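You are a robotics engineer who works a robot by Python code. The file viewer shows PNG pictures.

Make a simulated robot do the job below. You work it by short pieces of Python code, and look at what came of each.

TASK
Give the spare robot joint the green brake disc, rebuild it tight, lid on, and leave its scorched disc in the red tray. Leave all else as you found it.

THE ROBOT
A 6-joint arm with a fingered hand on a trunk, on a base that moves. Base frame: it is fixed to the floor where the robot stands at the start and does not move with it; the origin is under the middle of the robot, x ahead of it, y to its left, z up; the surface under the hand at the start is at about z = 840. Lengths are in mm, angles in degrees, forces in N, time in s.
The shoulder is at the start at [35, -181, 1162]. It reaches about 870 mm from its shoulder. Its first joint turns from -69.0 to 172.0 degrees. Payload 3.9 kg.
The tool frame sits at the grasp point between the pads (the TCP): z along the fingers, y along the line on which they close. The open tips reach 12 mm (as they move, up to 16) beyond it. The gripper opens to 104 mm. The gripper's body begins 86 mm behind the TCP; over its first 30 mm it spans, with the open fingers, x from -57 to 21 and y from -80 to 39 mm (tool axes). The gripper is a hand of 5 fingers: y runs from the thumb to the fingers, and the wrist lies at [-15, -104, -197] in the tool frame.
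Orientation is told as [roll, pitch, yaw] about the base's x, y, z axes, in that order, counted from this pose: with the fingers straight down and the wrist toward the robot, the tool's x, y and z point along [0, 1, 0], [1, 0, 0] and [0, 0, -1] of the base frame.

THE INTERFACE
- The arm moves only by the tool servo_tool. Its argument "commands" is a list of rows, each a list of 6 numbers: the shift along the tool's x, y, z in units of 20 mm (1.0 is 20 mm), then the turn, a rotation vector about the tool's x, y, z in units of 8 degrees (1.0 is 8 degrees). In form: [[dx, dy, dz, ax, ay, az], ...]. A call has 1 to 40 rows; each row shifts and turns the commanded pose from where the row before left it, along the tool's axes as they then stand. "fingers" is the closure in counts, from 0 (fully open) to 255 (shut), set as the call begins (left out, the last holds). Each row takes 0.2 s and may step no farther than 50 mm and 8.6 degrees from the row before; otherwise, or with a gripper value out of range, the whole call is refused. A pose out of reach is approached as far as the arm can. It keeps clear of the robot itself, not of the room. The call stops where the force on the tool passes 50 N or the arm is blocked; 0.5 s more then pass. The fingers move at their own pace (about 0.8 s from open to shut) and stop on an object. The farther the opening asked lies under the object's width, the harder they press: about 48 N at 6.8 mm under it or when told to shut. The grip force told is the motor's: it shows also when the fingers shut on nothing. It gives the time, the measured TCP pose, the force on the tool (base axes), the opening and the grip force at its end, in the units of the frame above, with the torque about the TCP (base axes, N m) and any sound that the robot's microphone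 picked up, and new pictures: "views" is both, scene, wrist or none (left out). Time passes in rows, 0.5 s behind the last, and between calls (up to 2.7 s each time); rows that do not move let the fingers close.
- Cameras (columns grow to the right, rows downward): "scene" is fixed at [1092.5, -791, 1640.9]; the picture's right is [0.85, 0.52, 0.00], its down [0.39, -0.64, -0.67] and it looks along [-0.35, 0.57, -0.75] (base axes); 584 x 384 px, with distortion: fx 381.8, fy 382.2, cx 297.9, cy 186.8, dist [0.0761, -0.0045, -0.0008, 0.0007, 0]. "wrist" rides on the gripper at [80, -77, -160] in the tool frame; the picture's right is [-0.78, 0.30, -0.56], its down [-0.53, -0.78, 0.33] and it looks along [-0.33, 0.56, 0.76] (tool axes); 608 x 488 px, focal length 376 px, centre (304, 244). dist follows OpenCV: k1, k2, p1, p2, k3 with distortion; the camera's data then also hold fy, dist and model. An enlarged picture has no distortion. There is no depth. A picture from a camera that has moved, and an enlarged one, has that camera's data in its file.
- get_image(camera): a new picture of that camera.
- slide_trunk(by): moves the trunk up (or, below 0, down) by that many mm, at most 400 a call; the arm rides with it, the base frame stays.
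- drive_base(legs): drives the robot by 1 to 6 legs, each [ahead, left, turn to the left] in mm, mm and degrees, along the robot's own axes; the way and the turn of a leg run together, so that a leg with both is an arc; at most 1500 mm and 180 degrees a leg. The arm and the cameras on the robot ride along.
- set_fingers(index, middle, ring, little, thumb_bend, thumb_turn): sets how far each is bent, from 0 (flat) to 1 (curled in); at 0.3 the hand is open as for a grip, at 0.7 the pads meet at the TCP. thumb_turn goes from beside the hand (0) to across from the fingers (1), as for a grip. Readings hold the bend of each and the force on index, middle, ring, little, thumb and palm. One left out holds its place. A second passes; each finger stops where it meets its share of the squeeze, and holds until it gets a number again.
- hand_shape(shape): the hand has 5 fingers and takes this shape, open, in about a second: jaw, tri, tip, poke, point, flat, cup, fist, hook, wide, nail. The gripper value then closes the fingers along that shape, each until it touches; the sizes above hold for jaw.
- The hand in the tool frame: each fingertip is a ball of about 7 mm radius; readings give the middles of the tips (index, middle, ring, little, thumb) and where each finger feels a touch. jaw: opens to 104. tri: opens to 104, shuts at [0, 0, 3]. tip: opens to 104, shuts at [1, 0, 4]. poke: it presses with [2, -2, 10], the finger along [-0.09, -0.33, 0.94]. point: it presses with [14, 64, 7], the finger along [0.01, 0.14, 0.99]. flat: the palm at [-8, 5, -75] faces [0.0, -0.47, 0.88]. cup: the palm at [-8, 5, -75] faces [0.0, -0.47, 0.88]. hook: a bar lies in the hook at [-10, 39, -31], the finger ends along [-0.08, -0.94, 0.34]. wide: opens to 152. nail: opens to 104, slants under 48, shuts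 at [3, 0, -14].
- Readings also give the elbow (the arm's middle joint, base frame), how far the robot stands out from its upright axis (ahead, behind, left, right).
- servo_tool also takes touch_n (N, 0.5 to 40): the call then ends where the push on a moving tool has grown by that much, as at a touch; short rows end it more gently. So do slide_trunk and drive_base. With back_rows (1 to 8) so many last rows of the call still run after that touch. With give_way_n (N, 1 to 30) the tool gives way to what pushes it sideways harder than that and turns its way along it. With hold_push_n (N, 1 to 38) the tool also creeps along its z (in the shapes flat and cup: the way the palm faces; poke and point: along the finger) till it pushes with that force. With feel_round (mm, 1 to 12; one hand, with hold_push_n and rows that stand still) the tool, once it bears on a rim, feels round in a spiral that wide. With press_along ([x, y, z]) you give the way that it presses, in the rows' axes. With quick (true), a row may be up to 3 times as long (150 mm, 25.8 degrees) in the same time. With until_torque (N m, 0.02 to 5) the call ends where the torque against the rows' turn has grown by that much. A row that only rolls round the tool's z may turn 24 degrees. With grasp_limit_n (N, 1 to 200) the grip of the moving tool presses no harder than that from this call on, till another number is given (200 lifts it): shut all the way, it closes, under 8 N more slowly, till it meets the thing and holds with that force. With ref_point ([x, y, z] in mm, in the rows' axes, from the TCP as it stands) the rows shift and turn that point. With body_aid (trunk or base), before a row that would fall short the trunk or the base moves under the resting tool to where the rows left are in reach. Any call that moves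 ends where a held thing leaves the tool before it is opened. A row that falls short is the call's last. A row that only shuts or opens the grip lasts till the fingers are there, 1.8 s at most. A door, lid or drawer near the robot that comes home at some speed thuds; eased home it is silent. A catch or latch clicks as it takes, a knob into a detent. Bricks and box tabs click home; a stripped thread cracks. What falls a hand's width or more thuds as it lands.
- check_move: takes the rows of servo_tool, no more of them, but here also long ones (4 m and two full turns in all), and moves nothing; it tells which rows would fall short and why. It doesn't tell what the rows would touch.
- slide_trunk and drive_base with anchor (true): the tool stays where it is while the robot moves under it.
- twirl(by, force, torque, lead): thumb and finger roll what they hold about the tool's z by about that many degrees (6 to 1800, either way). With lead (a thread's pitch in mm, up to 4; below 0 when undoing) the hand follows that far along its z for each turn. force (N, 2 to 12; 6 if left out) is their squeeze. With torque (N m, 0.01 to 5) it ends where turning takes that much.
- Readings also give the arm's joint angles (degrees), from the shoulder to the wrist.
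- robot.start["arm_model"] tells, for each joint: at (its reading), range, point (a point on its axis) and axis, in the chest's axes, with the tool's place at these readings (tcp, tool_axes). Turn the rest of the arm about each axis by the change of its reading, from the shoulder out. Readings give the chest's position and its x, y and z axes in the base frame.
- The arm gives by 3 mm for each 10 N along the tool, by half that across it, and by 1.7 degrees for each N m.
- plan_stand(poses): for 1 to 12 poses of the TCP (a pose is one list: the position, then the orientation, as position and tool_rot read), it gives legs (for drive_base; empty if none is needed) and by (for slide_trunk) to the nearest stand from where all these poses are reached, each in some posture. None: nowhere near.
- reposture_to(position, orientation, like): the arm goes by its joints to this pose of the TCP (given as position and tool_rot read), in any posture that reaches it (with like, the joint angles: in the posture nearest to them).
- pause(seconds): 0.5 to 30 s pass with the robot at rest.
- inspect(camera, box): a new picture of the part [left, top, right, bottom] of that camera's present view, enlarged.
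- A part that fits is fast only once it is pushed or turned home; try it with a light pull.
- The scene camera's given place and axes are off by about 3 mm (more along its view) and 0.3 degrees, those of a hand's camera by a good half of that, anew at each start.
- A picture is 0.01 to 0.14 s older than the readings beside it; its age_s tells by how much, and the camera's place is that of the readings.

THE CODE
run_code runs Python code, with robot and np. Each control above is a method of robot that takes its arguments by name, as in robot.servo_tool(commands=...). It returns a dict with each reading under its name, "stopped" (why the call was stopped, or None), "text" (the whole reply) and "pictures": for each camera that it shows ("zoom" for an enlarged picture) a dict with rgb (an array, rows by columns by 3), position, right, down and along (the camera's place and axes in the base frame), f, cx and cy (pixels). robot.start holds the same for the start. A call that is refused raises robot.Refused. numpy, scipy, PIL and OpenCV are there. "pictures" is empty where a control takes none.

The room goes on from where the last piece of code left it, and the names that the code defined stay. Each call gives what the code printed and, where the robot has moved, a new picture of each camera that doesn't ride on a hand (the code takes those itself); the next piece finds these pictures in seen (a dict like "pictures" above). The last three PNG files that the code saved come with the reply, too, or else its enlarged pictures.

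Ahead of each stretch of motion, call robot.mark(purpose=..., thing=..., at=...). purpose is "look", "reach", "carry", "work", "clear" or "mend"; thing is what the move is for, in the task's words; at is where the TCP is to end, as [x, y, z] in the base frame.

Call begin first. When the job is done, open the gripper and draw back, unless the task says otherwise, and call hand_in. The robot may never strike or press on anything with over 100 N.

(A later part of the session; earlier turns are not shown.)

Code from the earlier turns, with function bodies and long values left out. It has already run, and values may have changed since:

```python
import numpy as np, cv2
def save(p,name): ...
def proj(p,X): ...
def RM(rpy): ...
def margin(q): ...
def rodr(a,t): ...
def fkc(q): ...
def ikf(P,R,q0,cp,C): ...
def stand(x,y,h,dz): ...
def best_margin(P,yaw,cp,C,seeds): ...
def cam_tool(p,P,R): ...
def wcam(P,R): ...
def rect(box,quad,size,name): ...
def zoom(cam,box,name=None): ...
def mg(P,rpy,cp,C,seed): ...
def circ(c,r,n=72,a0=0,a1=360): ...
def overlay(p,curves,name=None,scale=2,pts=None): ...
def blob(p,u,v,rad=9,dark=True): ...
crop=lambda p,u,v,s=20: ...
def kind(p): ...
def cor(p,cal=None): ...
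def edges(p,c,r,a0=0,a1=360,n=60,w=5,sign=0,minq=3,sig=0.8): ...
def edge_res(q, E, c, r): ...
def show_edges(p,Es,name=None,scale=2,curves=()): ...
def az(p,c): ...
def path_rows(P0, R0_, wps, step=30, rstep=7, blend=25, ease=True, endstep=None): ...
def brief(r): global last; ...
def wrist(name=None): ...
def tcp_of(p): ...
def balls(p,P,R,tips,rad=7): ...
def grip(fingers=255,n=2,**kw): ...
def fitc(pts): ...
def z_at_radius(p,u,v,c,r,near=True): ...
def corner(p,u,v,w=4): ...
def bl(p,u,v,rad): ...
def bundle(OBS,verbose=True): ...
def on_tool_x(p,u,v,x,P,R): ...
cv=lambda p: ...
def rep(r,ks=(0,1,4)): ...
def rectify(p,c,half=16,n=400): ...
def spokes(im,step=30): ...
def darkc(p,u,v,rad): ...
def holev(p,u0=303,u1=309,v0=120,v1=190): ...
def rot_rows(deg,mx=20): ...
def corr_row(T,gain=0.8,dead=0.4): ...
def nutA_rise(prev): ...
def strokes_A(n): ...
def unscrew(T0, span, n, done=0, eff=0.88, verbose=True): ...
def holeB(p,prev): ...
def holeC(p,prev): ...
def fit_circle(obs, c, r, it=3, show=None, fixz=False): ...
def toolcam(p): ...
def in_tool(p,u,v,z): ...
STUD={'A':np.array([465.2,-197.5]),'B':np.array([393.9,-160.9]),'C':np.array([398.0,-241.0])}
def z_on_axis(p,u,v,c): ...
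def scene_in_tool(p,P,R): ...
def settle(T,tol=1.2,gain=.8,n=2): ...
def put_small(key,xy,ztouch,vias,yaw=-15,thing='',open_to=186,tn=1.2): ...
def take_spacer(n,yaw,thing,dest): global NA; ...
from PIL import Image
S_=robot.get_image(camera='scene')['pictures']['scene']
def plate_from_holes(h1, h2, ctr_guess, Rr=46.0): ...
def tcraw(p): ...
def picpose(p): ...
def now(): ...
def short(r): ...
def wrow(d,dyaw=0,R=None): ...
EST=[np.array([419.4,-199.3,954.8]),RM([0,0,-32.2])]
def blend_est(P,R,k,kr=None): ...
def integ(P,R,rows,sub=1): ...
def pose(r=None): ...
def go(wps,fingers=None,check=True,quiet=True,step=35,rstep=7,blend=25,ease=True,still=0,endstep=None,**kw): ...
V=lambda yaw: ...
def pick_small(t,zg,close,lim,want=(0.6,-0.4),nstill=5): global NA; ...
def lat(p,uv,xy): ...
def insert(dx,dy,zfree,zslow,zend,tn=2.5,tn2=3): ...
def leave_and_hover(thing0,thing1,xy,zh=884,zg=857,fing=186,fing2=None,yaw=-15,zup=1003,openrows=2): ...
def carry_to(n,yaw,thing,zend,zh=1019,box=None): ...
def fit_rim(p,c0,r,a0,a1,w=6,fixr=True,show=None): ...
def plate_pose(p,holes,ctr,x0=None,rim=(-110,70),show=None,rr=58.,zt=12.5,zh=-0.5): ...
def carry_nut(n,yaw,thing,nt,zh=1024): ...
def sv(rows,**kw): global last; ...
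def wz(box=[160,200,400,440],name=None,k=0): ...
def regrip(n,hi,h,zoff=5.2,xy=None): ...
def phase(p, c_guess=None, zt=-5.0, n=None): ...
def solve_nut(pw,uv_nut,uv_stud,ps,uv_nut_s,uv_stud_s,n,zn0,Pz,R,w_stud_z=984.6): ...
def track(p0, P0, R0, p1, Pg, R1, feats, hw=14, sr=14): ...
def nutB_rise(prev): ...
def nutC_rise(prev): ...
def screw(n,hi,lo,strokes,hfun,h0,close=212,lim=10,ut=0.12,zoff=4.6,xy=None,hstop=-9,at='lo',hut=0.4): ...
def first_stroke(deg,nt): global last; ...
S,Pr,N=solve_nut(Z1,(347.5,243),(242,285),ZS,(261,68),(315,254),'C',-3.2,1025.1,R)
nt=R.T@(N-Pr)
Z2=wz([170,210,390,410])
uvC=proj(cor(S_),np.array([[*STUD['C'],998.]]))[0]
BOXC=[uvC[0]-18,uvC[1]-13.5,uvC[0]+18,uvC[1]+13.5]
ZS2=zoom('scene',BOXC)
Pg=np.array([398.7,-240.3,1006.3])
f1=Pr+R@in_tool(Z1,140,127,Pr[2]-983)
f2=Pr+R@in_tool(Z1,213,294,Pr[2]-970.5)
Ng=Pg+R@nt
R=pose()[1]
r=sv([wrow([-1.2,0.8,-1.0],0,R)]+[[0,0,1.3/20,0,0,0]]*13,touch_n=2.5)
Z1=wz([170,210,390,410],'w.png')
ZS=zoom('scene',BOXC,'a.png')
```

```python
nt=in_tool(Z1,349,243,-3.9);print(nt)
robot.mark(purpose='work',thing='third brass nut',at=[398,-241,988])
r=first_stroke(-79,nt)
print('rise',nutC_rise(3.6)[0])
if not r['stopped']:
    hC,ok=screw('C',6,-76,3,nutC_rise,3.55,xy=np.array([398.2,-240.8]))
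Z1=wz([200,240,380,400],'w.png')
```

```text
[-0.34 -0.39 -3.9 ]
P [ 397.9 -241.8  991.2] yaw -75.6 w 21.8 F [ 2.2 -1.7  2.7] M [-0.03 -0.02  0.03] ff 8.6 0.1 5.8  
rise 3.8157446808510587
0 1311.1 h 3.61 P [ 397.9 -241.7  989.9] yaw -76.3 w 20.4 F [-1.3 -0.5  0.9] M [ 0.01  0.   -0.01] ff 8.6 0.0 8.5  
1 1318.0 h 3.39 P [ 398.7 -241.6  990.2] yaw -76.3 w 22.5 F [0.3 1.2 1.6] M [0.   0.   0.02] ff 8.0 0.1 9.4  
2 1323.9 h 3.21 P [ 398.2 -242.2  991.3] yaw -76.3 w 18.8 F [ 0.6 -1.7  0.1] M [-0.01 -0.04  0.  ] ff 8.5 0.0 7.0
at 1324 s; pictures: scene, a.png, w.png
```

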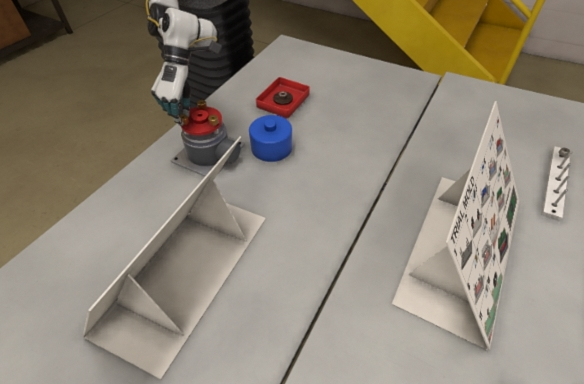

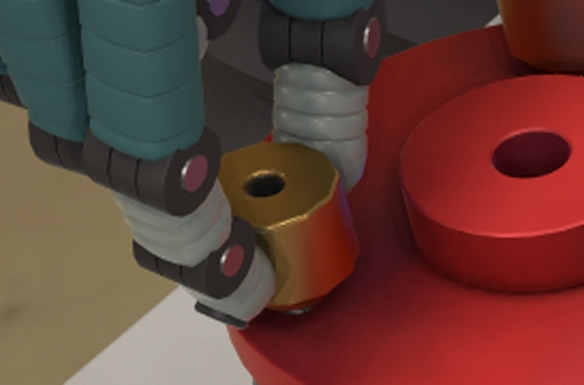

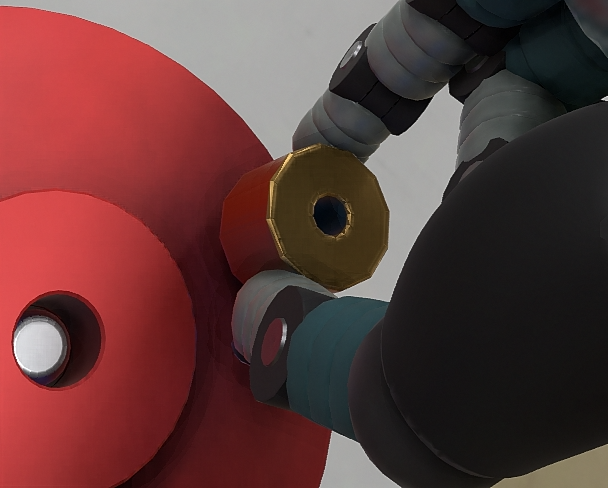

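```python
hC,ok=screw('C',6,-76,24,nutC_rise,hC,xy=np.array([398.2,-241.0]),hut=0.5)
Z1=wz([200,240,380,400],'w.png')
```

```text
0 1329.2 h 2.94 P [ 398.6 -240.4  992.1] yaw -76.3 w 22.2 F [ 0.9 -0.4  0. ] M [-0.01 -0.02  0.04] ff 8.8 0.0 7.0  
1 1334.7 h 2.72 P [ 398.3 -240.9  990.5] yaw -76.3 w 21.2 F [ 3.6 -1.2  1.9] M [-0.03 -0.04  0.03] ff 10.0 0.0 7.0  
2 1340.3 h 2.46 P [ 398.5 -240.6  989.9] yaw -76.4 w 19.1 F [ 1.1 -0.5  0.7] M [0.   0.01 0.01] ff 9.5 0.0 8.3  
3 1346.4 h 2.31 P [ 397.1 -242.3  990.6] yaw -76.0 w 22.5 F [-1.7  1.7  0.4] M [0.04 0.02 0.02] ff 6.5 0.1 8.1  
4 1352.3 h 2.07 P [ 399.7 -240.3  989.5] yaw -76.0 w 22.1 F [ 1.4 -1.9 -0.1] M [-0.02 -0.03  0.01] ff 9.2 0.0 7.3  
5 1357.7 h 1.88 P [ 398.2 -240.8  988.5] yaw -76.4 w 20.3 F [ 2.7 -1.   0.7] M [-0.03 -0.01  0.03] ff 9.3 0.0 7.3  
6 1363.1 h 1.63 P [ 398.4 -240.6  988.3] yaw -75.9 w 20.3 F [ 3.4 -0.5 -0.2] M [-0.04 -0.05  0.02] ff 10.2 0.0 6.6  
7 1369.1 h 1.42 P [ 398.6 -240.5  990.5] yaw -76.1 w 20.8 F [ 3.4 -1.3  0.2] M [0.01 0.01 0.01] ff 10.4 0.0 8.3  
8 1374.5 h 1.16 P [ 396.6 -241.3  989.9] yaw -76.1 w 19.9 F [ 1.2 -1.  -0.5] M [ 0.   -0.01  0.05] ff 8.1 0.1 6.6  
9 1379.7 h 1.02 P [ 398.9 -241.1  989.2] yaw -76.2 w 21.4 F [ 1.4 -1.7 -0.2] M [-0.01  0.    0.02] ff 9.8 0.0 7.7  
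10 1385.1 h 0.71 P [ 398.2 -241.2  988.2] yaw -76.1 w 20.3 F [ 0.8 -1.3 -0.7] M [-0.04 -0.04  0.03] ff 9.2 0.0 7.1  
11 1390.3 h 0.52 P [ 398.4 -239.8  988.9] yaw -76.0 w 23.2 F [ 0.3 -1.9 -1.1] M [-0.02 -0.05  0.03] ff 9.0 0.0 7.3  
12 1395.9 h 0.29 P [ 398.5 -240.7  988. ] yaw -76.3 w 19.7 F [ 3.  -2.1 -0.1] M [-0.02 -0.03  0.05] ff 7.5 0.1 4.9  
13 1401.0 h 0.14 P [ 398.4 -242.1  988.8] yaw -76.3 w 18.5 F [ 5.3 -1.6  1.3] M [ 0.   -0.04  0.14] ff 11.8 0.1 8.4
at 1401 s; pictures: scene, a.png, w.png
```

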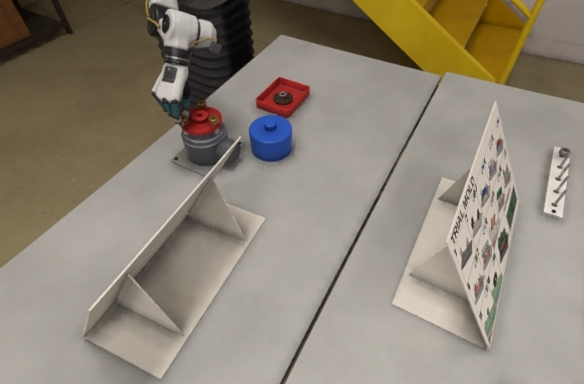

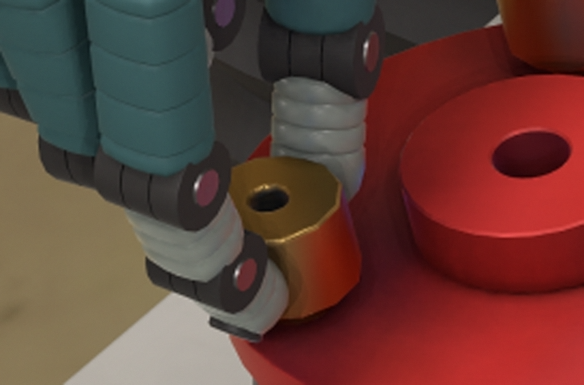

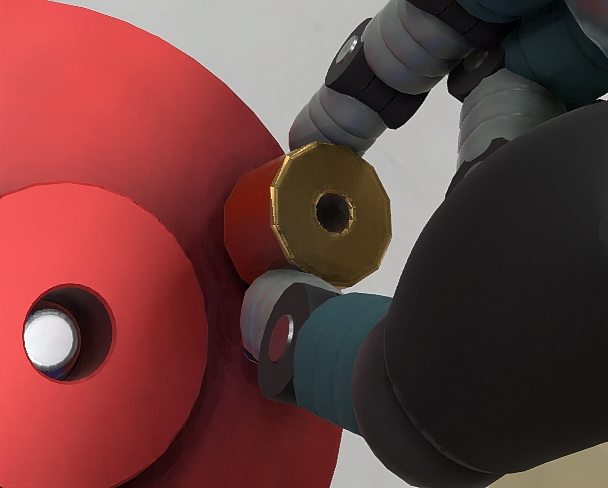

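```python
robot.mark(purpose='reach',thing='third brass nut',at=[398.2,-241,987])
sv([[0]*6]*2,fingers=178)
go([([398.2,-241,1010],V(-62))],step=10,ease=False,check=False)
r=robot.hand_shape(shape='tri');last=r
go([([398.2,-241,1008],V(-20))],fingers=170,ease=False)
r=go([([398.2,-241,987.3],None)],step=5,ease=False,touch_n=2.5,still=1)
NA=np.r_[398.0,-241,984.];rep(r)
ZC0=wz([200,240,380,400],'w.png');print(picpose(ZC0)[0],EST[0]);ZS=zoom('scene',BOXC,'a.png')
```

```text
P [ 397.7 -242.1 1008.3] yaw -61.9 w 31.0 F [ 0.9  0.6 -0.5] M [0.02 0.03 0.01] ff 0.0 0.0 0.0  | est [ 398.15 -241.11 1009.83]
P [ 398.1 -241.7 1008.1] yaw -19.7 w 34.4 F [ 0.7 -1.5 -0.1] M [-0.01  0.    0.03] ff 0.0 0.0 0.1  | est [ 398.19 -241.07 1008.01]
P [ 397.8 -241.5  989.3] yaw -19.8 w 36.4 F [0.1 0.7 0.1] M [-0.04 -0.02  0.02] ff 0.0 0.1 0.0  | est [ 398.16 -241.05  987.5 ]
P [ 397.8 -241.5  989.3] nut [0.54 0.04 5.3 ] w 36.4 Ft [ 0.69 -0.14 -0.1 ] M [-0.03 -0.03 -0.02] 
     f0[ 7.9 24.   3.9] r25.1 az-3 z985.3 f1[-8.5 23.8  2.8] r25.4 az-41 z986.4 f4[  0.5 -25.5   3.2] r25.5 az160 z986.2 
    ff [0.0, 0.1, 0.0, 0.1, 0.0, 0.1] None
[ 397.65 -240.31  988.69] [ 398.16 -241.05  987.5 ]
at 1409 s; pictures: scene, w.png, a.png
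```

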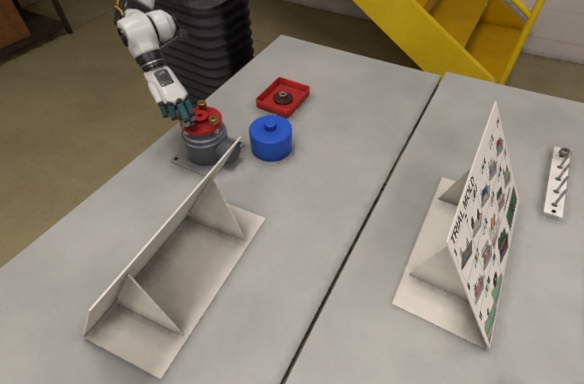

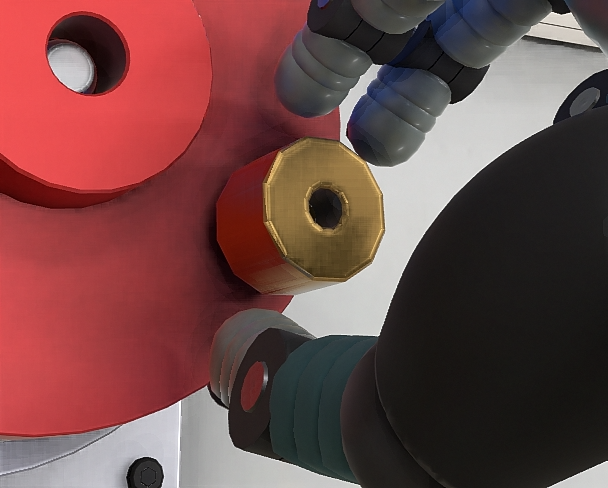

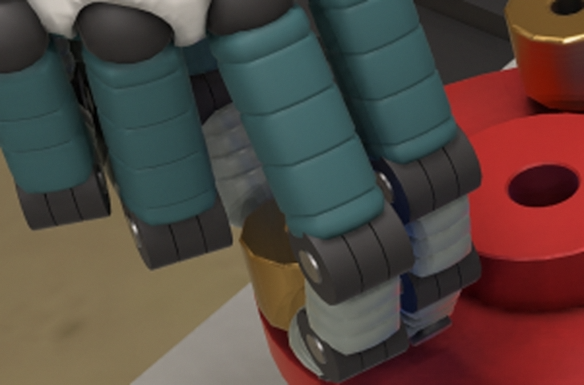

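```python
robot.mark(purpose='work',thing='third brass nut',at=[398.2,-241,987])
def heard(r): return [l for l in r['text'].split('\n') if 'heard' in l] or ''
def nutc(p,zt):
    # bore centre of the gripped nut in the tool frame, from the dark hole
    g=cv2.GaussianBlur(p['rgb'].astype(float).max(2),(0,0),9)[180:250,295:375];i,j=np.unravel_index(g.argmin(),g.shape)
    return in_tool(p,j+295,i+180,zt)
def tri_grip(lim=22):
    r=sv([[0]*6]*3,fingers=212,grasp_limit_n=8);print(short(r))
    if r['finger forces'][4]<1.5 or np.linalg.norm(r['ft_force'])>8: return False
    r=sv([[0]*6]*2,fingers=240,grasp_limit_n=lim);print(short(r));return np.linalg.norm(r['ft_force'])<10
def phases(ps,zt=-4.2,name='a.png'):
    Image.fromarray(np.hstack([phase(p,nutc(p,zt)) for p in ps])).save(name)
if tri_grip():
    p1=wz([200,240,380,400])
    r=sv(rot_rows(-27,5.5),until_torque=0.42);print(short(r),heard(r));rep(r)
    p2=wz([200,240,380,400],'w.png');phases([ZC0,p1,p2])
```

```text
P [ 397.8 -241.4  989.4] yaw -19.8 w 19.8 F [-0.1  0.3  0.5] M [ 0.01 -0.01 -0.02] ff 2.9 1.1 4.6 
P [ 397.7 -241.2  989.3] yaw -19.8 w 18.0 F [-0.8  1.6  0.3] M [ 0.02 -0.01  0.02] ff 8.2 5.1 12.8 
P [ 398.5 -242.1  987.8] yaw -46.9 w 16.3 F [-1.1 -0.4  2.1] M [ 0.01 -0.03  0.14] ff 11.3 8.9 20.5  
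P [ 398.5 -242.1  987.8] nut [ 0.37 -1.14  3.8 ] w 16.3 Ft [-1.07 -0.46 -2.1 ] M [-0.01  0.03 -0.14] 
     f0[ 9.4 15.   3.9] r18.5 az-18 z983.9 f1[-9.7 13.4  2.7] r17.7 az-82 z985.1 f4[ -3.9 -15.    2.3] r14.5 az150 z985.5 
    ff [11.3, 8.9, 0.0, 0.0, 20.5, 0.1] [[7.7, 11.4, 4.8], [-8.3, 10.7, 3.0], None, None, [-2.7, -9.0, 1.5]]
at 1413 s; pictures: scene, w.png, a.png
```

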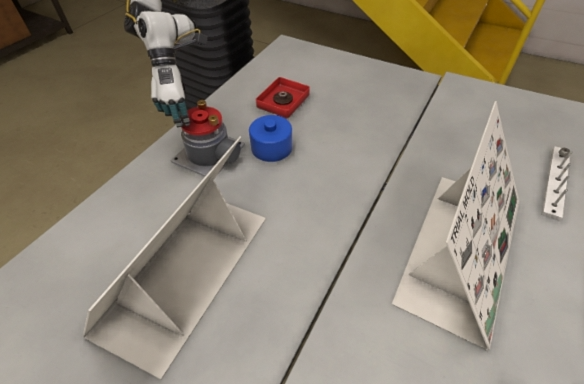

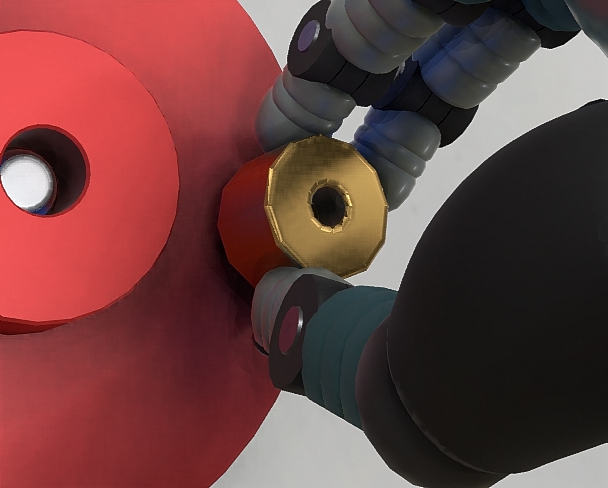

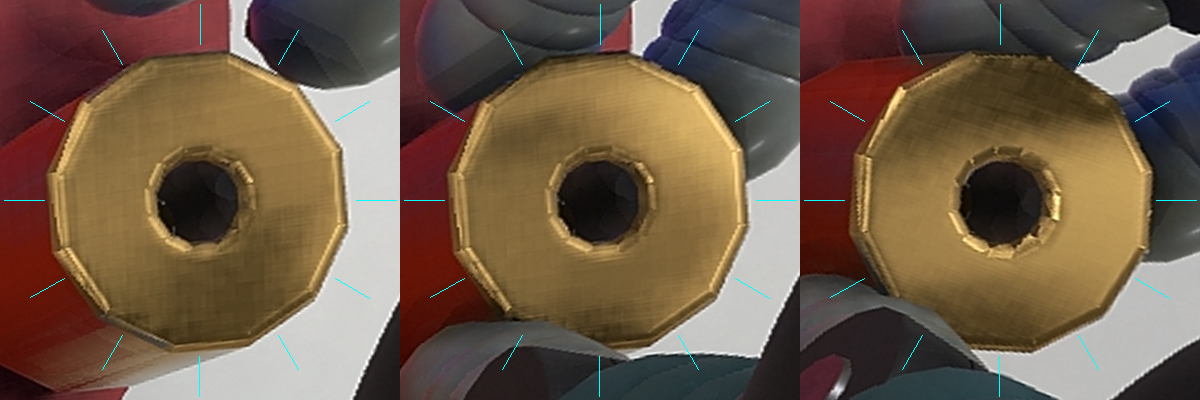

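```python
r=sv(rot_rows(-26,5.5),until_torque=0.3);print(short(r),heard(r));rep(r)
p3=wz([200,240,380,400],'w.png');phases([p2,p3]);print('rise',nutC_rise(0.1)[0])
```

```text
P [ 398.6 -242.2  987.6] yaw -72.5 w 16.9 F [-2.9  2.7  2.1] M [ 0.02 -0.04  0.27] ff 12.8 7.8 24.4  
P [ 398.6 -242.2  987.6] nut [-0.22 -1.34  3.59] w 16.9 Ft [-1.95 -3.44 -2.12] M [ 0.01  0.05 -0.27] 
     f0[ 8.6 14.5  2.6] r18.1 az-43 z985.1 f1[-9.7 13.4  2.7] r17.5 az-105 z984.9 f4[ -2.8 -14.8   1.5] r13.7 az118 z986.0 
    ff [12.8, 7.8, 0.0, 0.0, 24.4, 0.0] [[6.6, 10.6, 2.6], [-7.8, 10.3, 2.6], None, None, [-2.3, -10.9, 1.5]]
rise 2.2285106382978714
at 1415 s; pictures: scene, w.png, a.png
```

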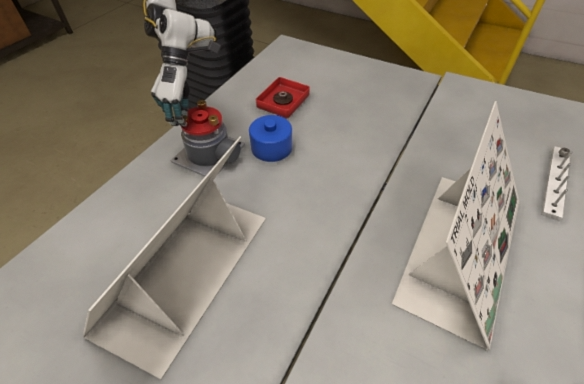

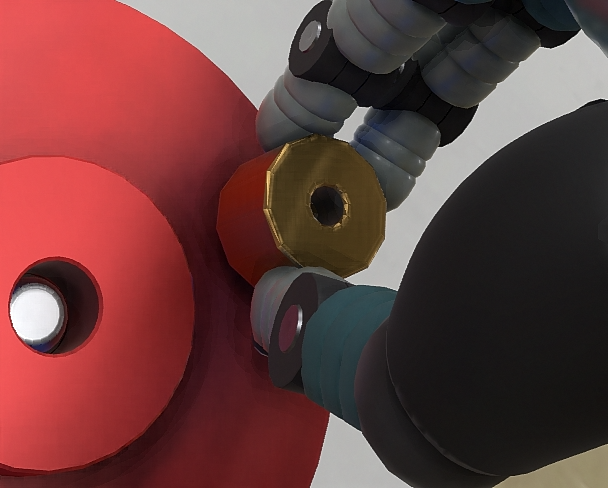

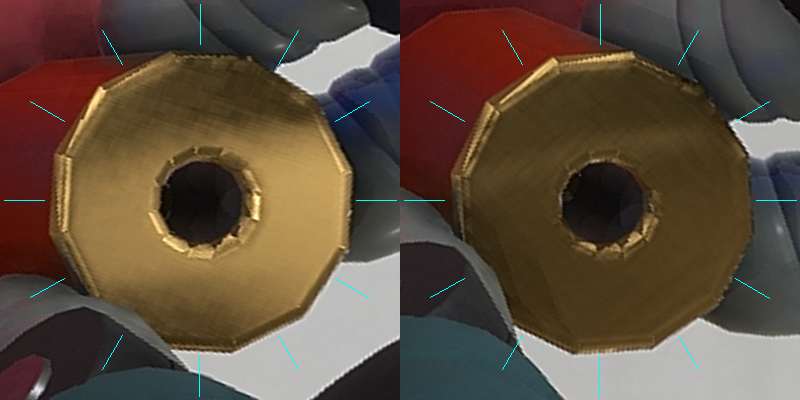

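```python
def tri_back(n,hi,xy,z=987.0,op=174):
    P,R=pose();Pm=np.array(last['position']);T=np.r_[xy,z]
    e=T-(0.7*P+0.3*Pm);e=np.where(np.abs(e)<0.4,0,e)*0.7
    yest=np.degrees(np.arctan2(R[1,1],R[0,1]))
    r=sv([[0]*6,[0]*6,[float(a) for a in np.r_[R.T@e/20,0,0,0]]]+rot_rows(hi-yest,18),fingers=op);print(short(r));return r
r=tri_back('C',-18,[398.0,-241.0])
p0=wz([200,240,380,400])
if tri_grip(25):
    r=sv(rot_rows(-54,5.5),until_torque=0.45);print(short(r),heard(r));rep(r)
    p2=wz([200,240,380,400],'w.png');phases([p3,p0,p2])
```

```text
P [ 399.6 -240.5  987.3] yaw -17.8 w 35.1 F [ 0.4 -0.1 -0.3] M [ 0.   -0.02 -0.01] ff 0.0 0.0 0.1 
P [ 398.  -242.3  987.8] yaw -18.1 w 21.6 F [-3.2  0.4  0. ] M [-0.01 -0.01  0.02] ff 1.7 2.6 6.1 
P [ 397.7 -241.9  987.9] yaw -18.1 w 17.0 F [-2.9  1.1  0.4] M [-0.03 -0.02  0.03] ff 10.4 8.6 22.5 
P [ 400.  -238.8  987.2] yaw -71.3 w 14.5 F [1.9 3.6 0.6] M [-0.04 -0.03  0.3 ] ff 18.4 14.7 25.3  
P [ 400.  -238.8  987.2] nut [-2.62  1.43  3.19] w 14.5 Ft [ 2.96 -2.8  -0.59] M [-0.05  0.02 -0.3 ] 
     f0[9.5 9.9 2.6] r14.8 az-16 z984.7 f1[-8.6 16.3  3.9] r16.0 az-93 z983.3 f4[ -3.2 -14.3   1.8] r15.7 az111 z985.3 
    ff [18.4, 14.7, 0.0, 0.0, 25.3, 0.0] [[6.1, 9.3, 2.9], [-6.1, 13.5, 5.1], None, None, [-2.2, -11.1, 2.1]]
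at 1423 s; pictures: scene, w.png, a.png
```

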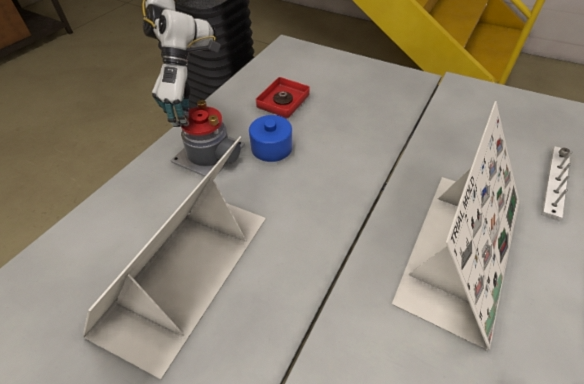

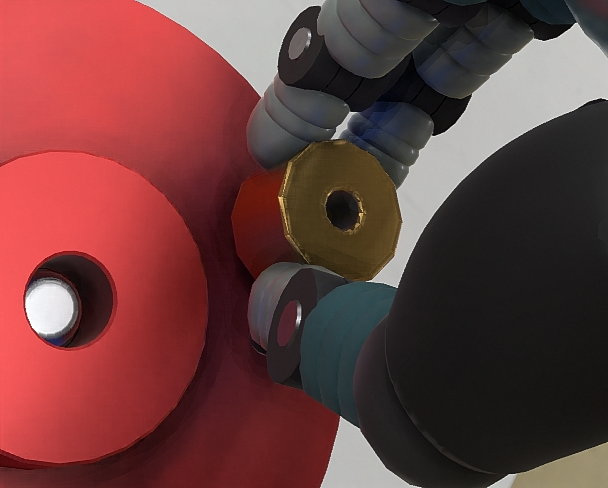

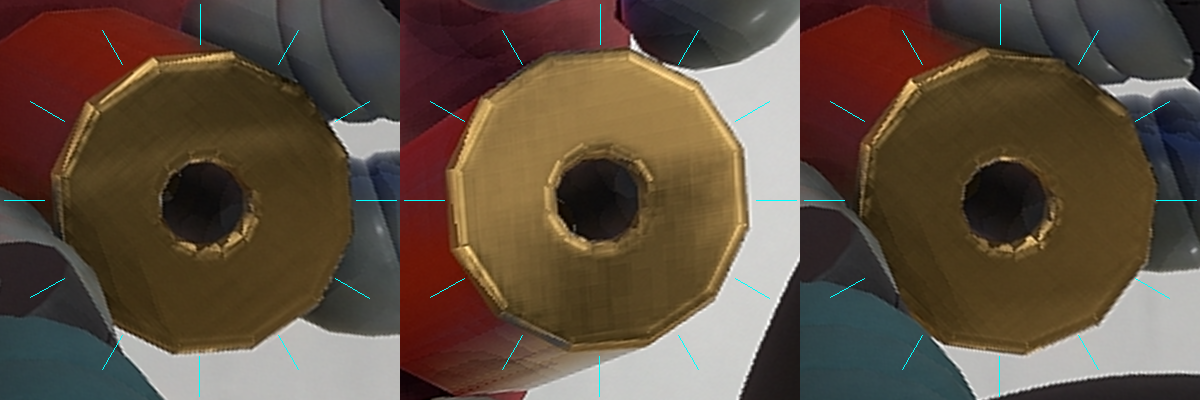

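```python
r=tri_back('C',-16,[397.6,-241.3],z=986.0)
p0=wz([200,240,380,400]);print(nutc(p0,-6))
r=sv([[0]*6]*3,fingers=212,grasp_limit_n=8);print(short(r))
r=sv([[0]*6]*2,fingers=255,grasp_limit_n=34);print(short(r));rep(r)
r=sv(rot_rows(-22,11),until_torque=0.45);print(short(r),heard(r));rep(r)
p2=wz([200,240,380,400],'w.png');phases([p0,p2],-6)
```

```text
P [ 398.  -242.2  985.9] yaw -15.8 w 34.7 F [-0.2  0.4  0.8] M [-0.02  0.01  0.01] ff 0.0 0.0 0.1 
[ 0.32  0.34 -6.  ]
P [ 397.6 -241.3  985.2] yaw -15.9 w 18.8 F [ 1.9 -0.1  0.5] M [0.   0.01 0.02] ff 4.2 3.7 5.8 
P [ 396.9 -242.3  985.5] yaw -16.0 w 11.1 F [-1.6 -0.1 -0.7] M [-0.03 -0.05 -0.01] ff 13.0 15.2 29.5 
P [ 396.9 -242.3  985.5] nut [1.56 0.7  1.49] w 11.1 Ft [-0.04  0.31 -0.22] M [-0.06 -0.02  0.01] 
     f0[13.8 10.1  3.4] r15.4 az37 z982.0 f1[-9.5 12.1  2.9] r15.9 az-60 z982.6 f4[ -0.3 -15.4   1.7] r16.2 az171 z983.9 
    ff [13.0, 15.2, 0.0, 0.0, 29.5, 0.0] [[11.4, 7.2, 2.3], [-7.9, 9.4, 3.9], None, None, [1.0, -10.4, 2.1]]
P [ 398.6 -240.5  985.9] yaw -37.8 w 9.3 F [ 0.8  4.  -0.1] M [-0.03  0.02  0.14] ff 14.5 15.8 29.9  
P [ 398.6 -240.5  985.9] nut [-0.77 -0.19  1.89] w 9.3 Ft [ 3.65 -1.82  0.1 ] M [-0.   -0.03 -0.14] 
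     f0[14.7  6.8  2.4] r17.0 az28 z983.6 f1[-10.   13.3   3.3] r16.3 az-72 z982.7 f4[ -4.9 -15.6   2.1] r16.0 az157 z983.6 
    ff [14.5, 15.8, 0.0, 0.1, 29.9, 0.0] [[11.5, 5.6, 1.9], [-8.2, 9.7, 3.8], None, None, [-3.4, -10.2, 2.1]]
at 1429 s; pictures: scene, w.png, a.png
```

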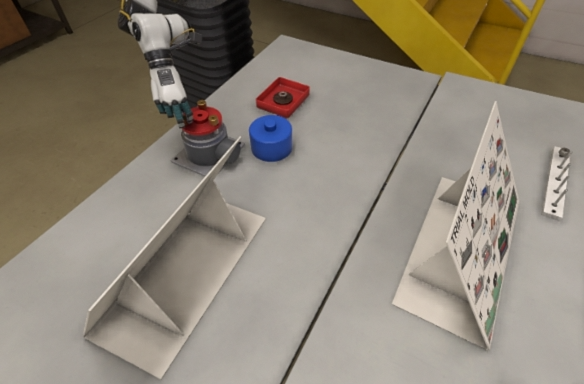

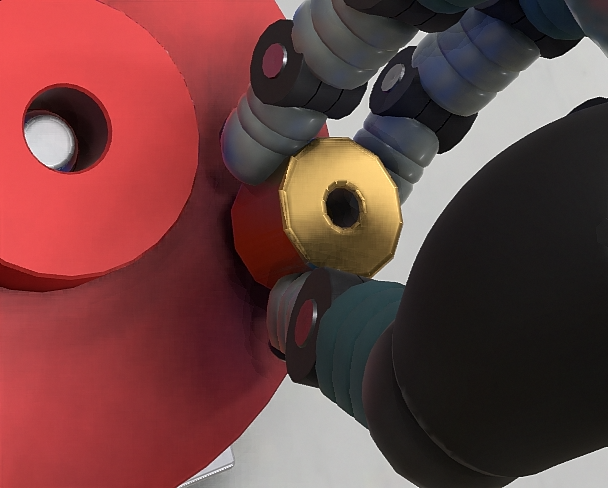

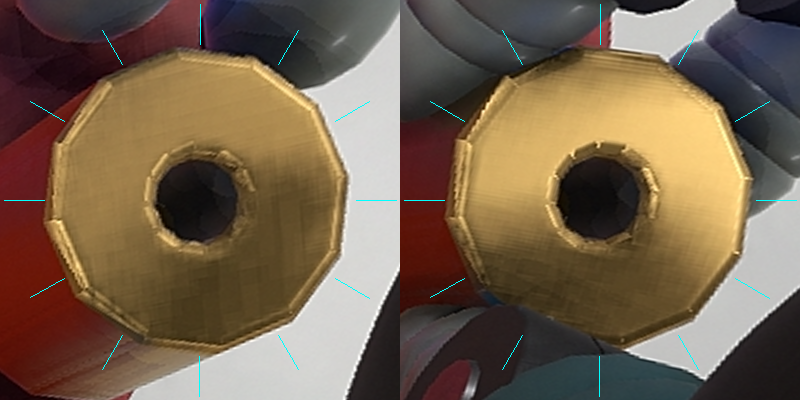

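```python
r=sv(rot_rows(-20,10),until_torque=0.31);print(short(r),heard(r));rep(r)
p3=wz([200,240,380,400]);ps=[p2,p3]
if not r['stopped'] and np.linalg.norm(r['ft_force'])<12 and r['finger forces'][4]>15:
    r=sv(rot_rows(-20,10),until_torque=max(0.06,0.46-r['moment'][2]));print(short(r),heard(r));rep(r)
    p4=wz([200,240,380,400]);ps.append(p4)
save(ps[-1],'w.png');phases(ps,-6)
```

```text
P [ 399.5 -239.7  986.3] yaw -55.9 w 10.0 F [ 0.4  1.9 -0.2] M [-0.03 -0.05  0.38] ff 36.7 24.0 35.8 stopped in row 2: the torque grew by the amount asked; the c 
P [ 399.5 -239.7  986.3] nut [-1.99  0.22  2.28] w 10.0 Ft [ 1.39 -1.35  0.2 ] M [-0.05  0.03 -0.38] 
     f0[ 9.9 10.3  3.1] r15.6 az-6 z983.4 f1[-9.8 14.2  4.2] r16.0 az-85 z982.1 f4[ -6.6 -14.5   1.5] r15.4 az142 z984.6 
    ff [36.7, 24.0, 0.1, 0.0, 35.8, 0.0] [[6.2, 9.0, 2.6], [-8.7, 11.3, 4.3], None, None, [-5.9, -11.8, 2.0]]
at 1431 s; pictures: scene, w.png, a.png
```

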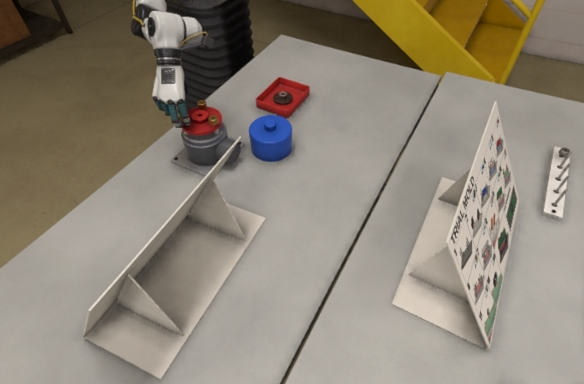

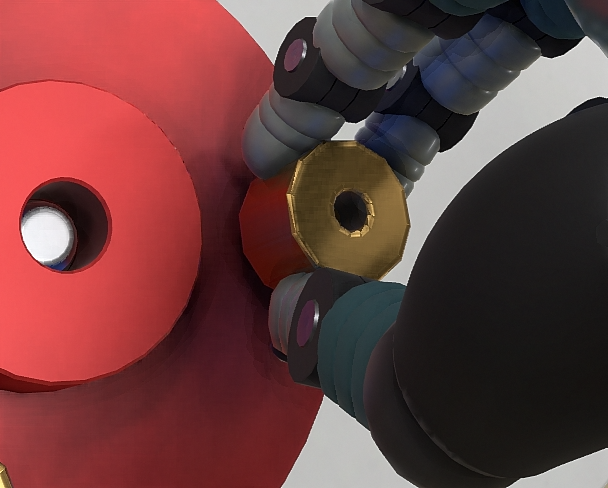

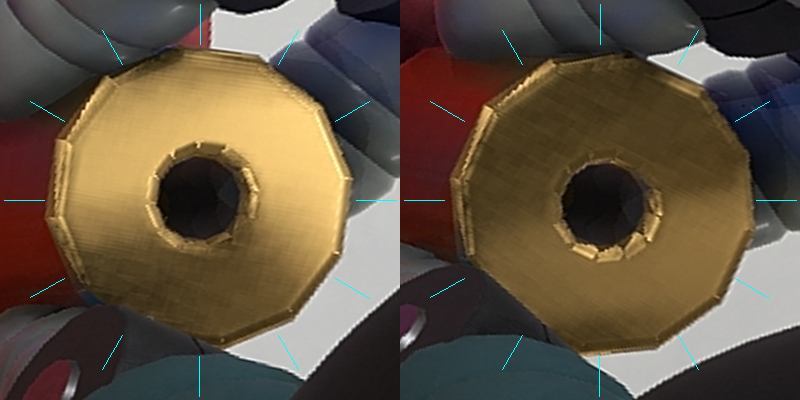

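```python
r=sv(rot_rows(-10,5),until_torque=0.12);print(short(r),heard(r));rep(r)
p4=wz([200,240,380,400],'w.png');phases([p3,p4],-6)
```

```text
P [ 402.7 -239.   986.4] yaw -65.9 w 9.9 F [0.9 0.4 0.9] M [-0.08 -0.08  0.52] ff 39.1 25.4 37.5  
P [ 402.7 -239.   986.4] nut [-5.13 -0.12  2.35] w 9.9 Ft [ 0.99  0.01 -0.89] M [-0.1   0.05 -0.52] 
     f0[9.8 8.8 2.6] r17.4 az-7 z984.0 f1[-10.5  15.5   4.1] r16.5 az-85 z982.4 f4[ -8.  -14.6   0.9] r14.8 az125 z985.3 
    ff [39.1, 25.4, 0.0, 0.0, 37.5, 0.0] [[6.6, 7.9, 3.0], [-9.6, 11.7, 4.4], None, None, [-5.7, -11.0, 0.2]]
at 1432 s; pictures: scene, w.png, a.png
```

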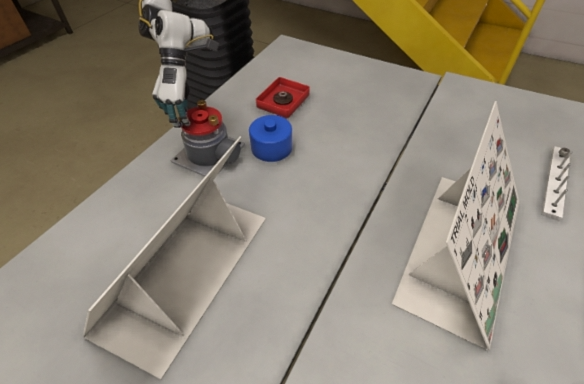

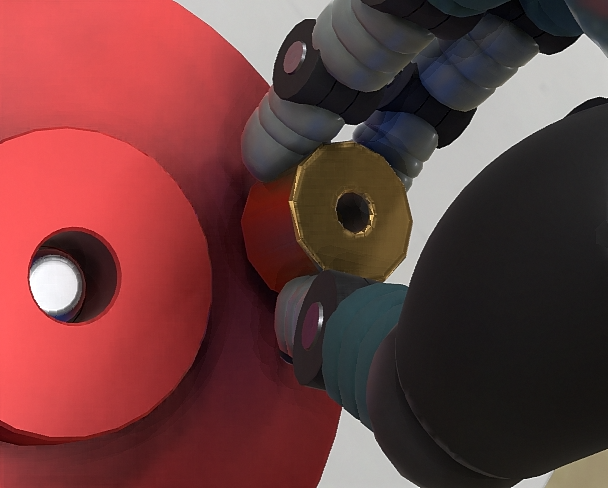

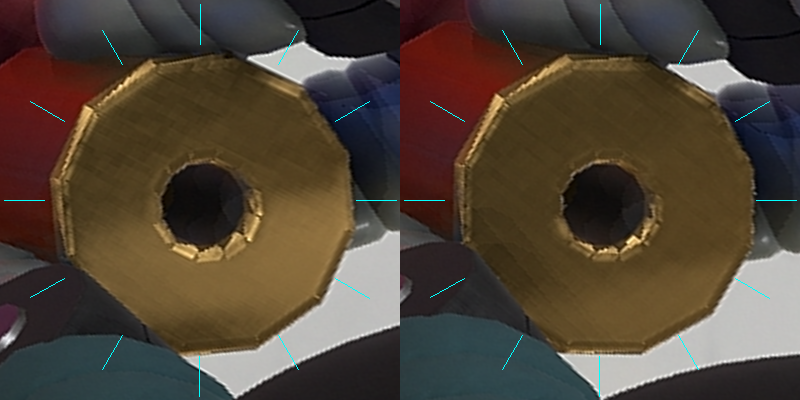

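```python
def tri_move(thing0,thing1,xy,yaw,z=986.0):
    P,R=pose();y0=last['tool_rot'][2]
    robot.mark(purpose='clear',thing=thing0,at=[float(P[0]),float(P[1]),1010])
    sv([[0]*6]+rot_rows(8)+[[0]*6],fingers=174)
    robot.mark(purpose='reach',thing=thing1,at=[float(xy[0]),float(xy[1]),z])
    go([([P[0],P[1],1017],None),([xy[0],xy[1],1017],V(yaw)),([xy[0],xy[1],1005],None)],blend=10,step=25)
    r=go([([xy[0],xy[1],z],None)],step=5,ease=False,touch_n=2.5,still=1)
    p=wz([200,240,380,400],'w.png');print(picpose(p)[0],EST[0],'nut',nutc(p,z-992.2));return p
EST[0]=np.array([398.6,-240.8,986.1])
p0=tri_move('third brass nut','first brass nut',[465.0,-197.6],-36)
NA=np.r_[STUD['A'],984.];rep(last)
ZS=zoom('scene',[172,98,236,146],'a.png')
```

```text
P [ 465.5 -198.3 1006.8] yaw -36.8 w 33.7 F [ 0.3 -0.7  0. ] M [ 0.01 -0.01 -0.02] ff 0.0 0.0 0.1  | est [ 465.05 -197.67 1005.18]
P [ 467.3 -196.6  986.5] yaw -36.8 w 33.7 F [-0.2  0.6 -0.6] M [ 0.03 -0.03  0.  ] ff 0.1 0.1 0.0  | est [ 465.23 -197.5   986.05]
[ 466.9  -196.06  986.34] [ 465.23 -197.5   986.05] nut [-1.57 -1.13 -6.2 ]
P [ 467.3 -196.6  986.5] nut [-1.99 -1.14  2.49] w 33.7 Ft [ 0.36 -0.52  0.6 ] M [-0.01  0.04 -0.  ] 
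     f0[ 9.2 24.3  4.7] r27.8 az-13 z981.8 f1[-7.7 24.3  3.6] r26.1 az-49 z982.9 f4[ -0.1 -23.9   2.8] r22.8 az138 z983.7 
    ff [0.1, 0.1, 0.0, 0.0, 0.0, 0.0] None
at 1436 s; pictures: scene, w.png, a.png
```

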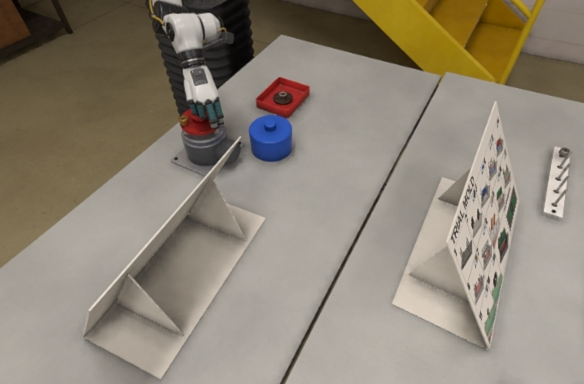

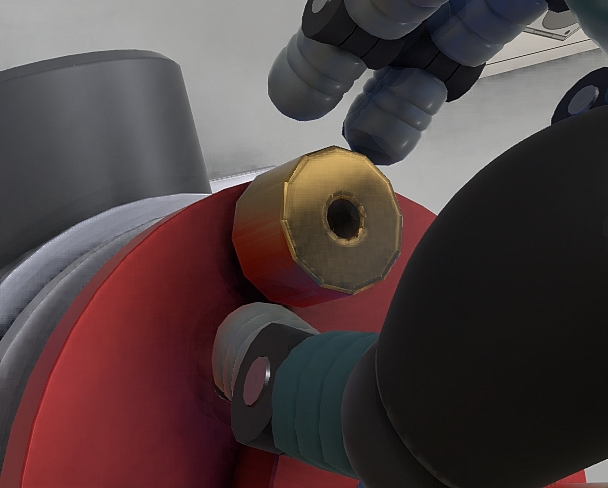

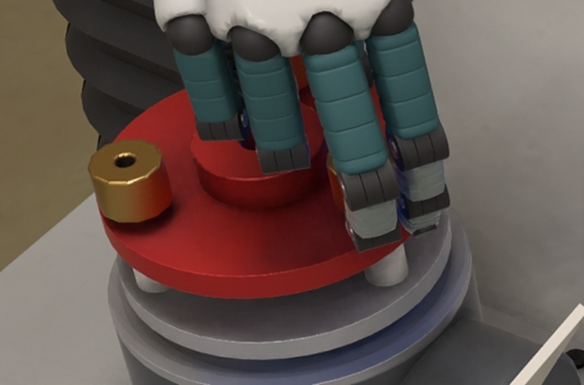

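```python
robot.mark(purpose='work',thing='first brass nut',at=[465.2,-197.6,986])
def hard_grip(corr=(0,0),lim=33):
    r=sv([[corr[0]/20,corr[1]/20,0,0,0,0]]+[[0]*6]*2,fingers=212,grasp_limit_n=8);print(short(r))
    if r['finger forces'][4]<1.5 or np.linalg.norm(r['ft_force'])>8: return False
    r=sv([[0]*6]*2,fingers=255,grasp_limit_n=lim);print(short(r));return np.linalg.norm(r['ft_force'])<10 and r['finger forces'][4]>15
def hard_stroke(deg,ps,target=0.5):
    r=sv(rot_rows(-deg*.55,10),until_torque=target);print(short(r),heard(r));ps.append(wz([200,240,380,400]))
    if not r['stopped'] and np.linalg.norm(r['ft_force'])<12 and r['finger forces'][4]>15 and r['moment'][2]<target-0.03:
        r=sv(rot_rows(-deg*.45,8),until_torque=max(0.08,target+0.02-r['moment'][2]));print(short(r),heard(r));ps.append(wz([200,240,380,400]))
    rep(r);save(ps[-1],'w.png');phases(ps,-6);return r
if hard_grip((-1.3,-0.6)):
    ps=[p0];r=hard_stroke(53,ps)
```

```text
P [ 464.6 -196.5  987.2] yaw -36.9 w 21.4 F [-0.8  1.   0. ] M [-0.02  0.03  0.01] ff 1.9 0.7 3.5 
P [ 464.2 -196.8  986.3] yaw -37.0 w 15.4 F [-2.2  3.   0.1] M [-0.09 -0.02 -0.05] ff 12.0 17.7 27.5 
EST off by [7.94 6.6  0.62]
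P [ 472.  -191.3  986.8] yaw -65.0 w 15.9 F [ 8.  10.1  0.9] M [-0.05  0.    0.29] ff 15.5 20.3 29.1  
P [ 472.  -191.3  986.8] nut [-8.81  2.74  2.71] w 15.9 Ft [11.53 -5.77 -0.79] M [-0.04 -0.02 -0.29] 
     f0[8.4 5.4 1.9] r17.4 az16 z985.0 f1[-11.2  19.5   2.5] r16.9 az-73 z984.2 f4[ -6.6 -13.    1.1] r15.9 az107 z985.6 
    ff [15.5, 20.3, 0.0, 0.1, 29.1, 0.1] [[3.2, 5.8, 1.1], [-10.7, 14.6, 3.2], None, None, [-5.3, -9.5, 1.1]]
at 1440 s; pictures: scene, w.png, a.png
```

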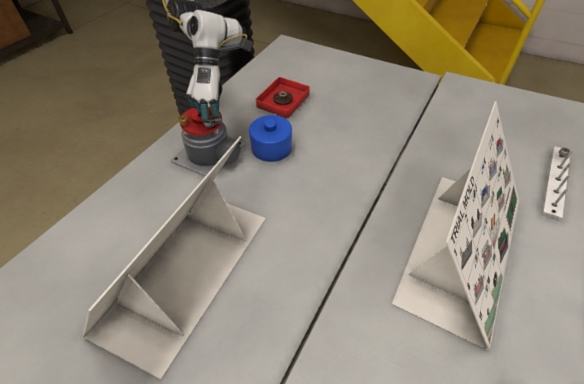

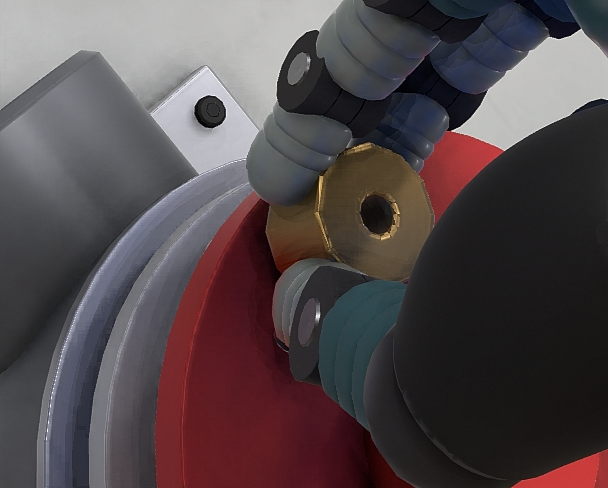

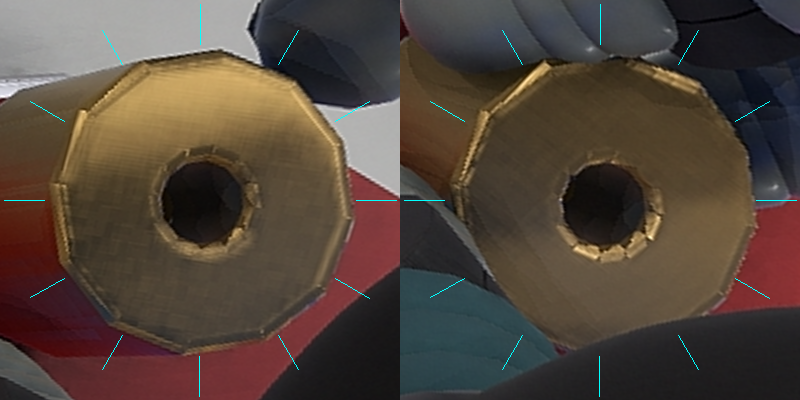

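```python
EST[0]=np.array([464.1,-197.9,986.2])
r=sv([[-1.5/20,0.4/20,0,0,0,3/8]]*3,until_torque=0.25);print(short(r),heard(r));rep(r)
p2=wz([200,240,380,400],'w.png');phases([ps[-1],p2],-6)
```

```text
EST off by [11.14  9.36  0.51]
P [ 471.5 -191.3  986.7] yaw -73.4 w 15.3 F [11.3 15.5  1.1] M [-0.03 -0.08  0.37] ff 31.2 15.1 28.6  
P [ 471.5 -191.3  986.7] nut [-7.85  4.14  2.58] w 15.3 Ft [ 15.27 -11.62  -0.88] M [-0.05  0.07 -0.37] 
     f0[8.1 5.  1.1] r15.9 az14 z985.7 f1[-15.7  15.2   3. ] r13.6 az-109 z983.5 f4[ -5.3 -12.1   0.2] r16.4 az98 z986.4 
    ff [31.2, 15.1, 0.0, 0.0, 28.6, 0.1] [[4.8, 5.5, 2.6], [-15.2, 13.4, 2.4], None, None, [-3.9, -7.8, 1.1]]
at 1441 s; pictures: scene, w.png, a.png
```

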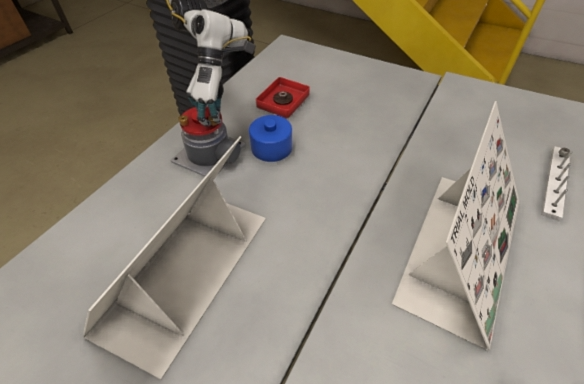

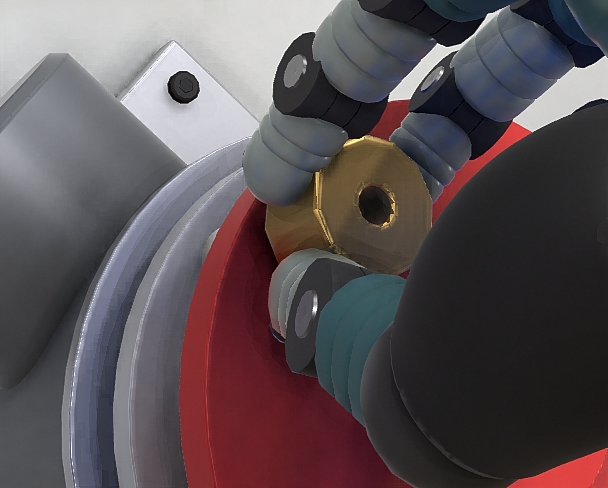

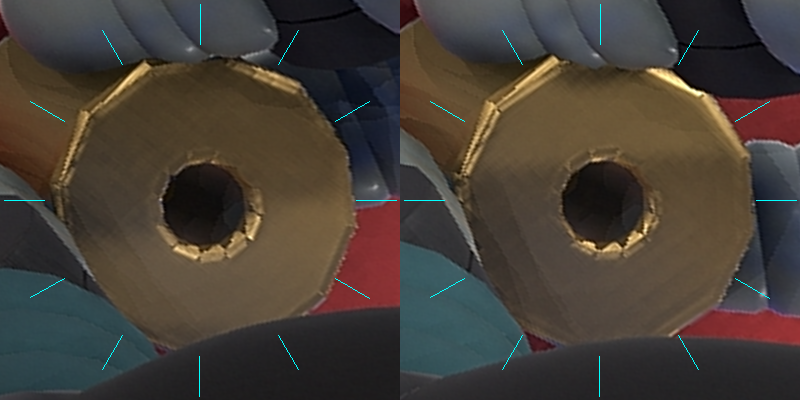

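```python
EST[0]=np.array([460.4,-200.3,986.2]);EST[1]=RM(V(-74.5))
R=EST[1];T=np.r_[STUD['A'],985.5]-RM(V(-36))@np.array([2.0,0.3,0]);print(T)
r=robot.servo_tool(commands=[wrow([3.5,1.8,0],8,R),[0]*6],fingers=174);last=r;print(short(r))
EST[0]=EST[0]+[3.5,1.8,0];EST[1]=RM(V(r['tool_rot'][2]))
R=EST[1];e=T-EST[0]
r=sv([wrow(e,0,R)]+rot_rows(-36-r['tool_rot'][2],16)+[[0]*6]);print(short(r),EST[0])
p0=wz([200,240,380,400],'w.png');print(picpose(p0)[0],'nut',nutc(p0,-6.5))
```

```text
[ 463.78 -198.94  985.5 ]
P [ 465.6 -196.7  985.6] yaw -66.8 w 32.3 F [0.  0.1 0.4] M [ 0.   -0.01  0.02] ff 0.0 0.0 0.0 
P [ 466.4 -197.8  984.1] yaw -36.0 w 32.3 F [0.4 0.3 0.2] M [-0.01  0.02 -0.02] ff 0.0 0.0 0.0  [ 464.04 -198.83  985.36]
[ 467.03 -197.67  983.  ] nut [-0.95 -0.6  -6.5 ]
at 1445 s; pictures: scene, w.png
```

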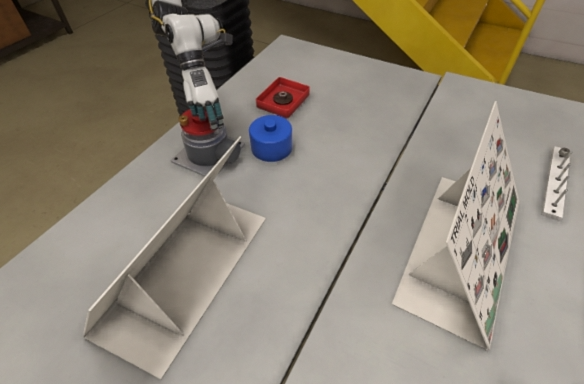

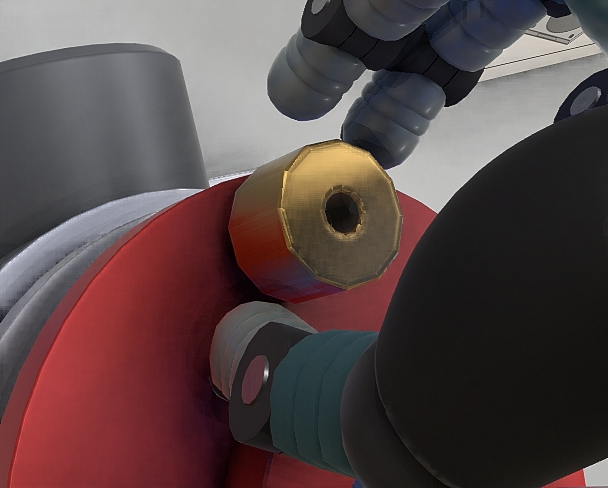

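```python
r=sv([[-1.8/20,-1.0/20,-1.2/20,0,0,0]]+[[0]*6]*2,fingers=212,grasp_limit_n=8);print(short(r))
r=sv([[0]*6]*2,fingers=255,grasp_limit_n=34);print(short(r));rep(r)
p1=wz([200,240,380,400],'w.png');print(nutc(p1,-6.5))
```

```text
P [ 463.8 -200.7  987. ] yaw -36.0 w 18.7 F [ 0.7  0.3 -0.1] M [-0.02  0.03 -0.02] ff 2.8 1.5 4.6 
P [ 463.7 -200.8  987.5] yaw -36.0 w 12.1 F [-1.6 -1.1  0.8] M [-0.05 -0.05 -0.04] ff 13.1 8.5 20.0 
P [ 463.7 -200.8  987.5] nut [ 3.55 -0.73  3.5 ] w 12.1 Ft [-0.52 -0.18 -0.09] M [-0.07 -0.01  0.04] 
     f0[ 9.9 12.6  3.8] r14.8 az-11 z983.7 f1[-10.4   9.9   2.4] r17.5 az-89 z985.1 f4[ -1.8 -14.8   1.5] r15.1 az165 z986.0 
    ff [13.1, 8.5, 0.0, 0.0, 20.0, 0.1] [[7.3, 10.2, 4.1], [-6.9, 6.8, 3.6], None, None, [0.0, -12.5, 1.7]]
[ 2.99 -1.24 -6.5 ]
at 1447 s; pictures: scene, w.png
```

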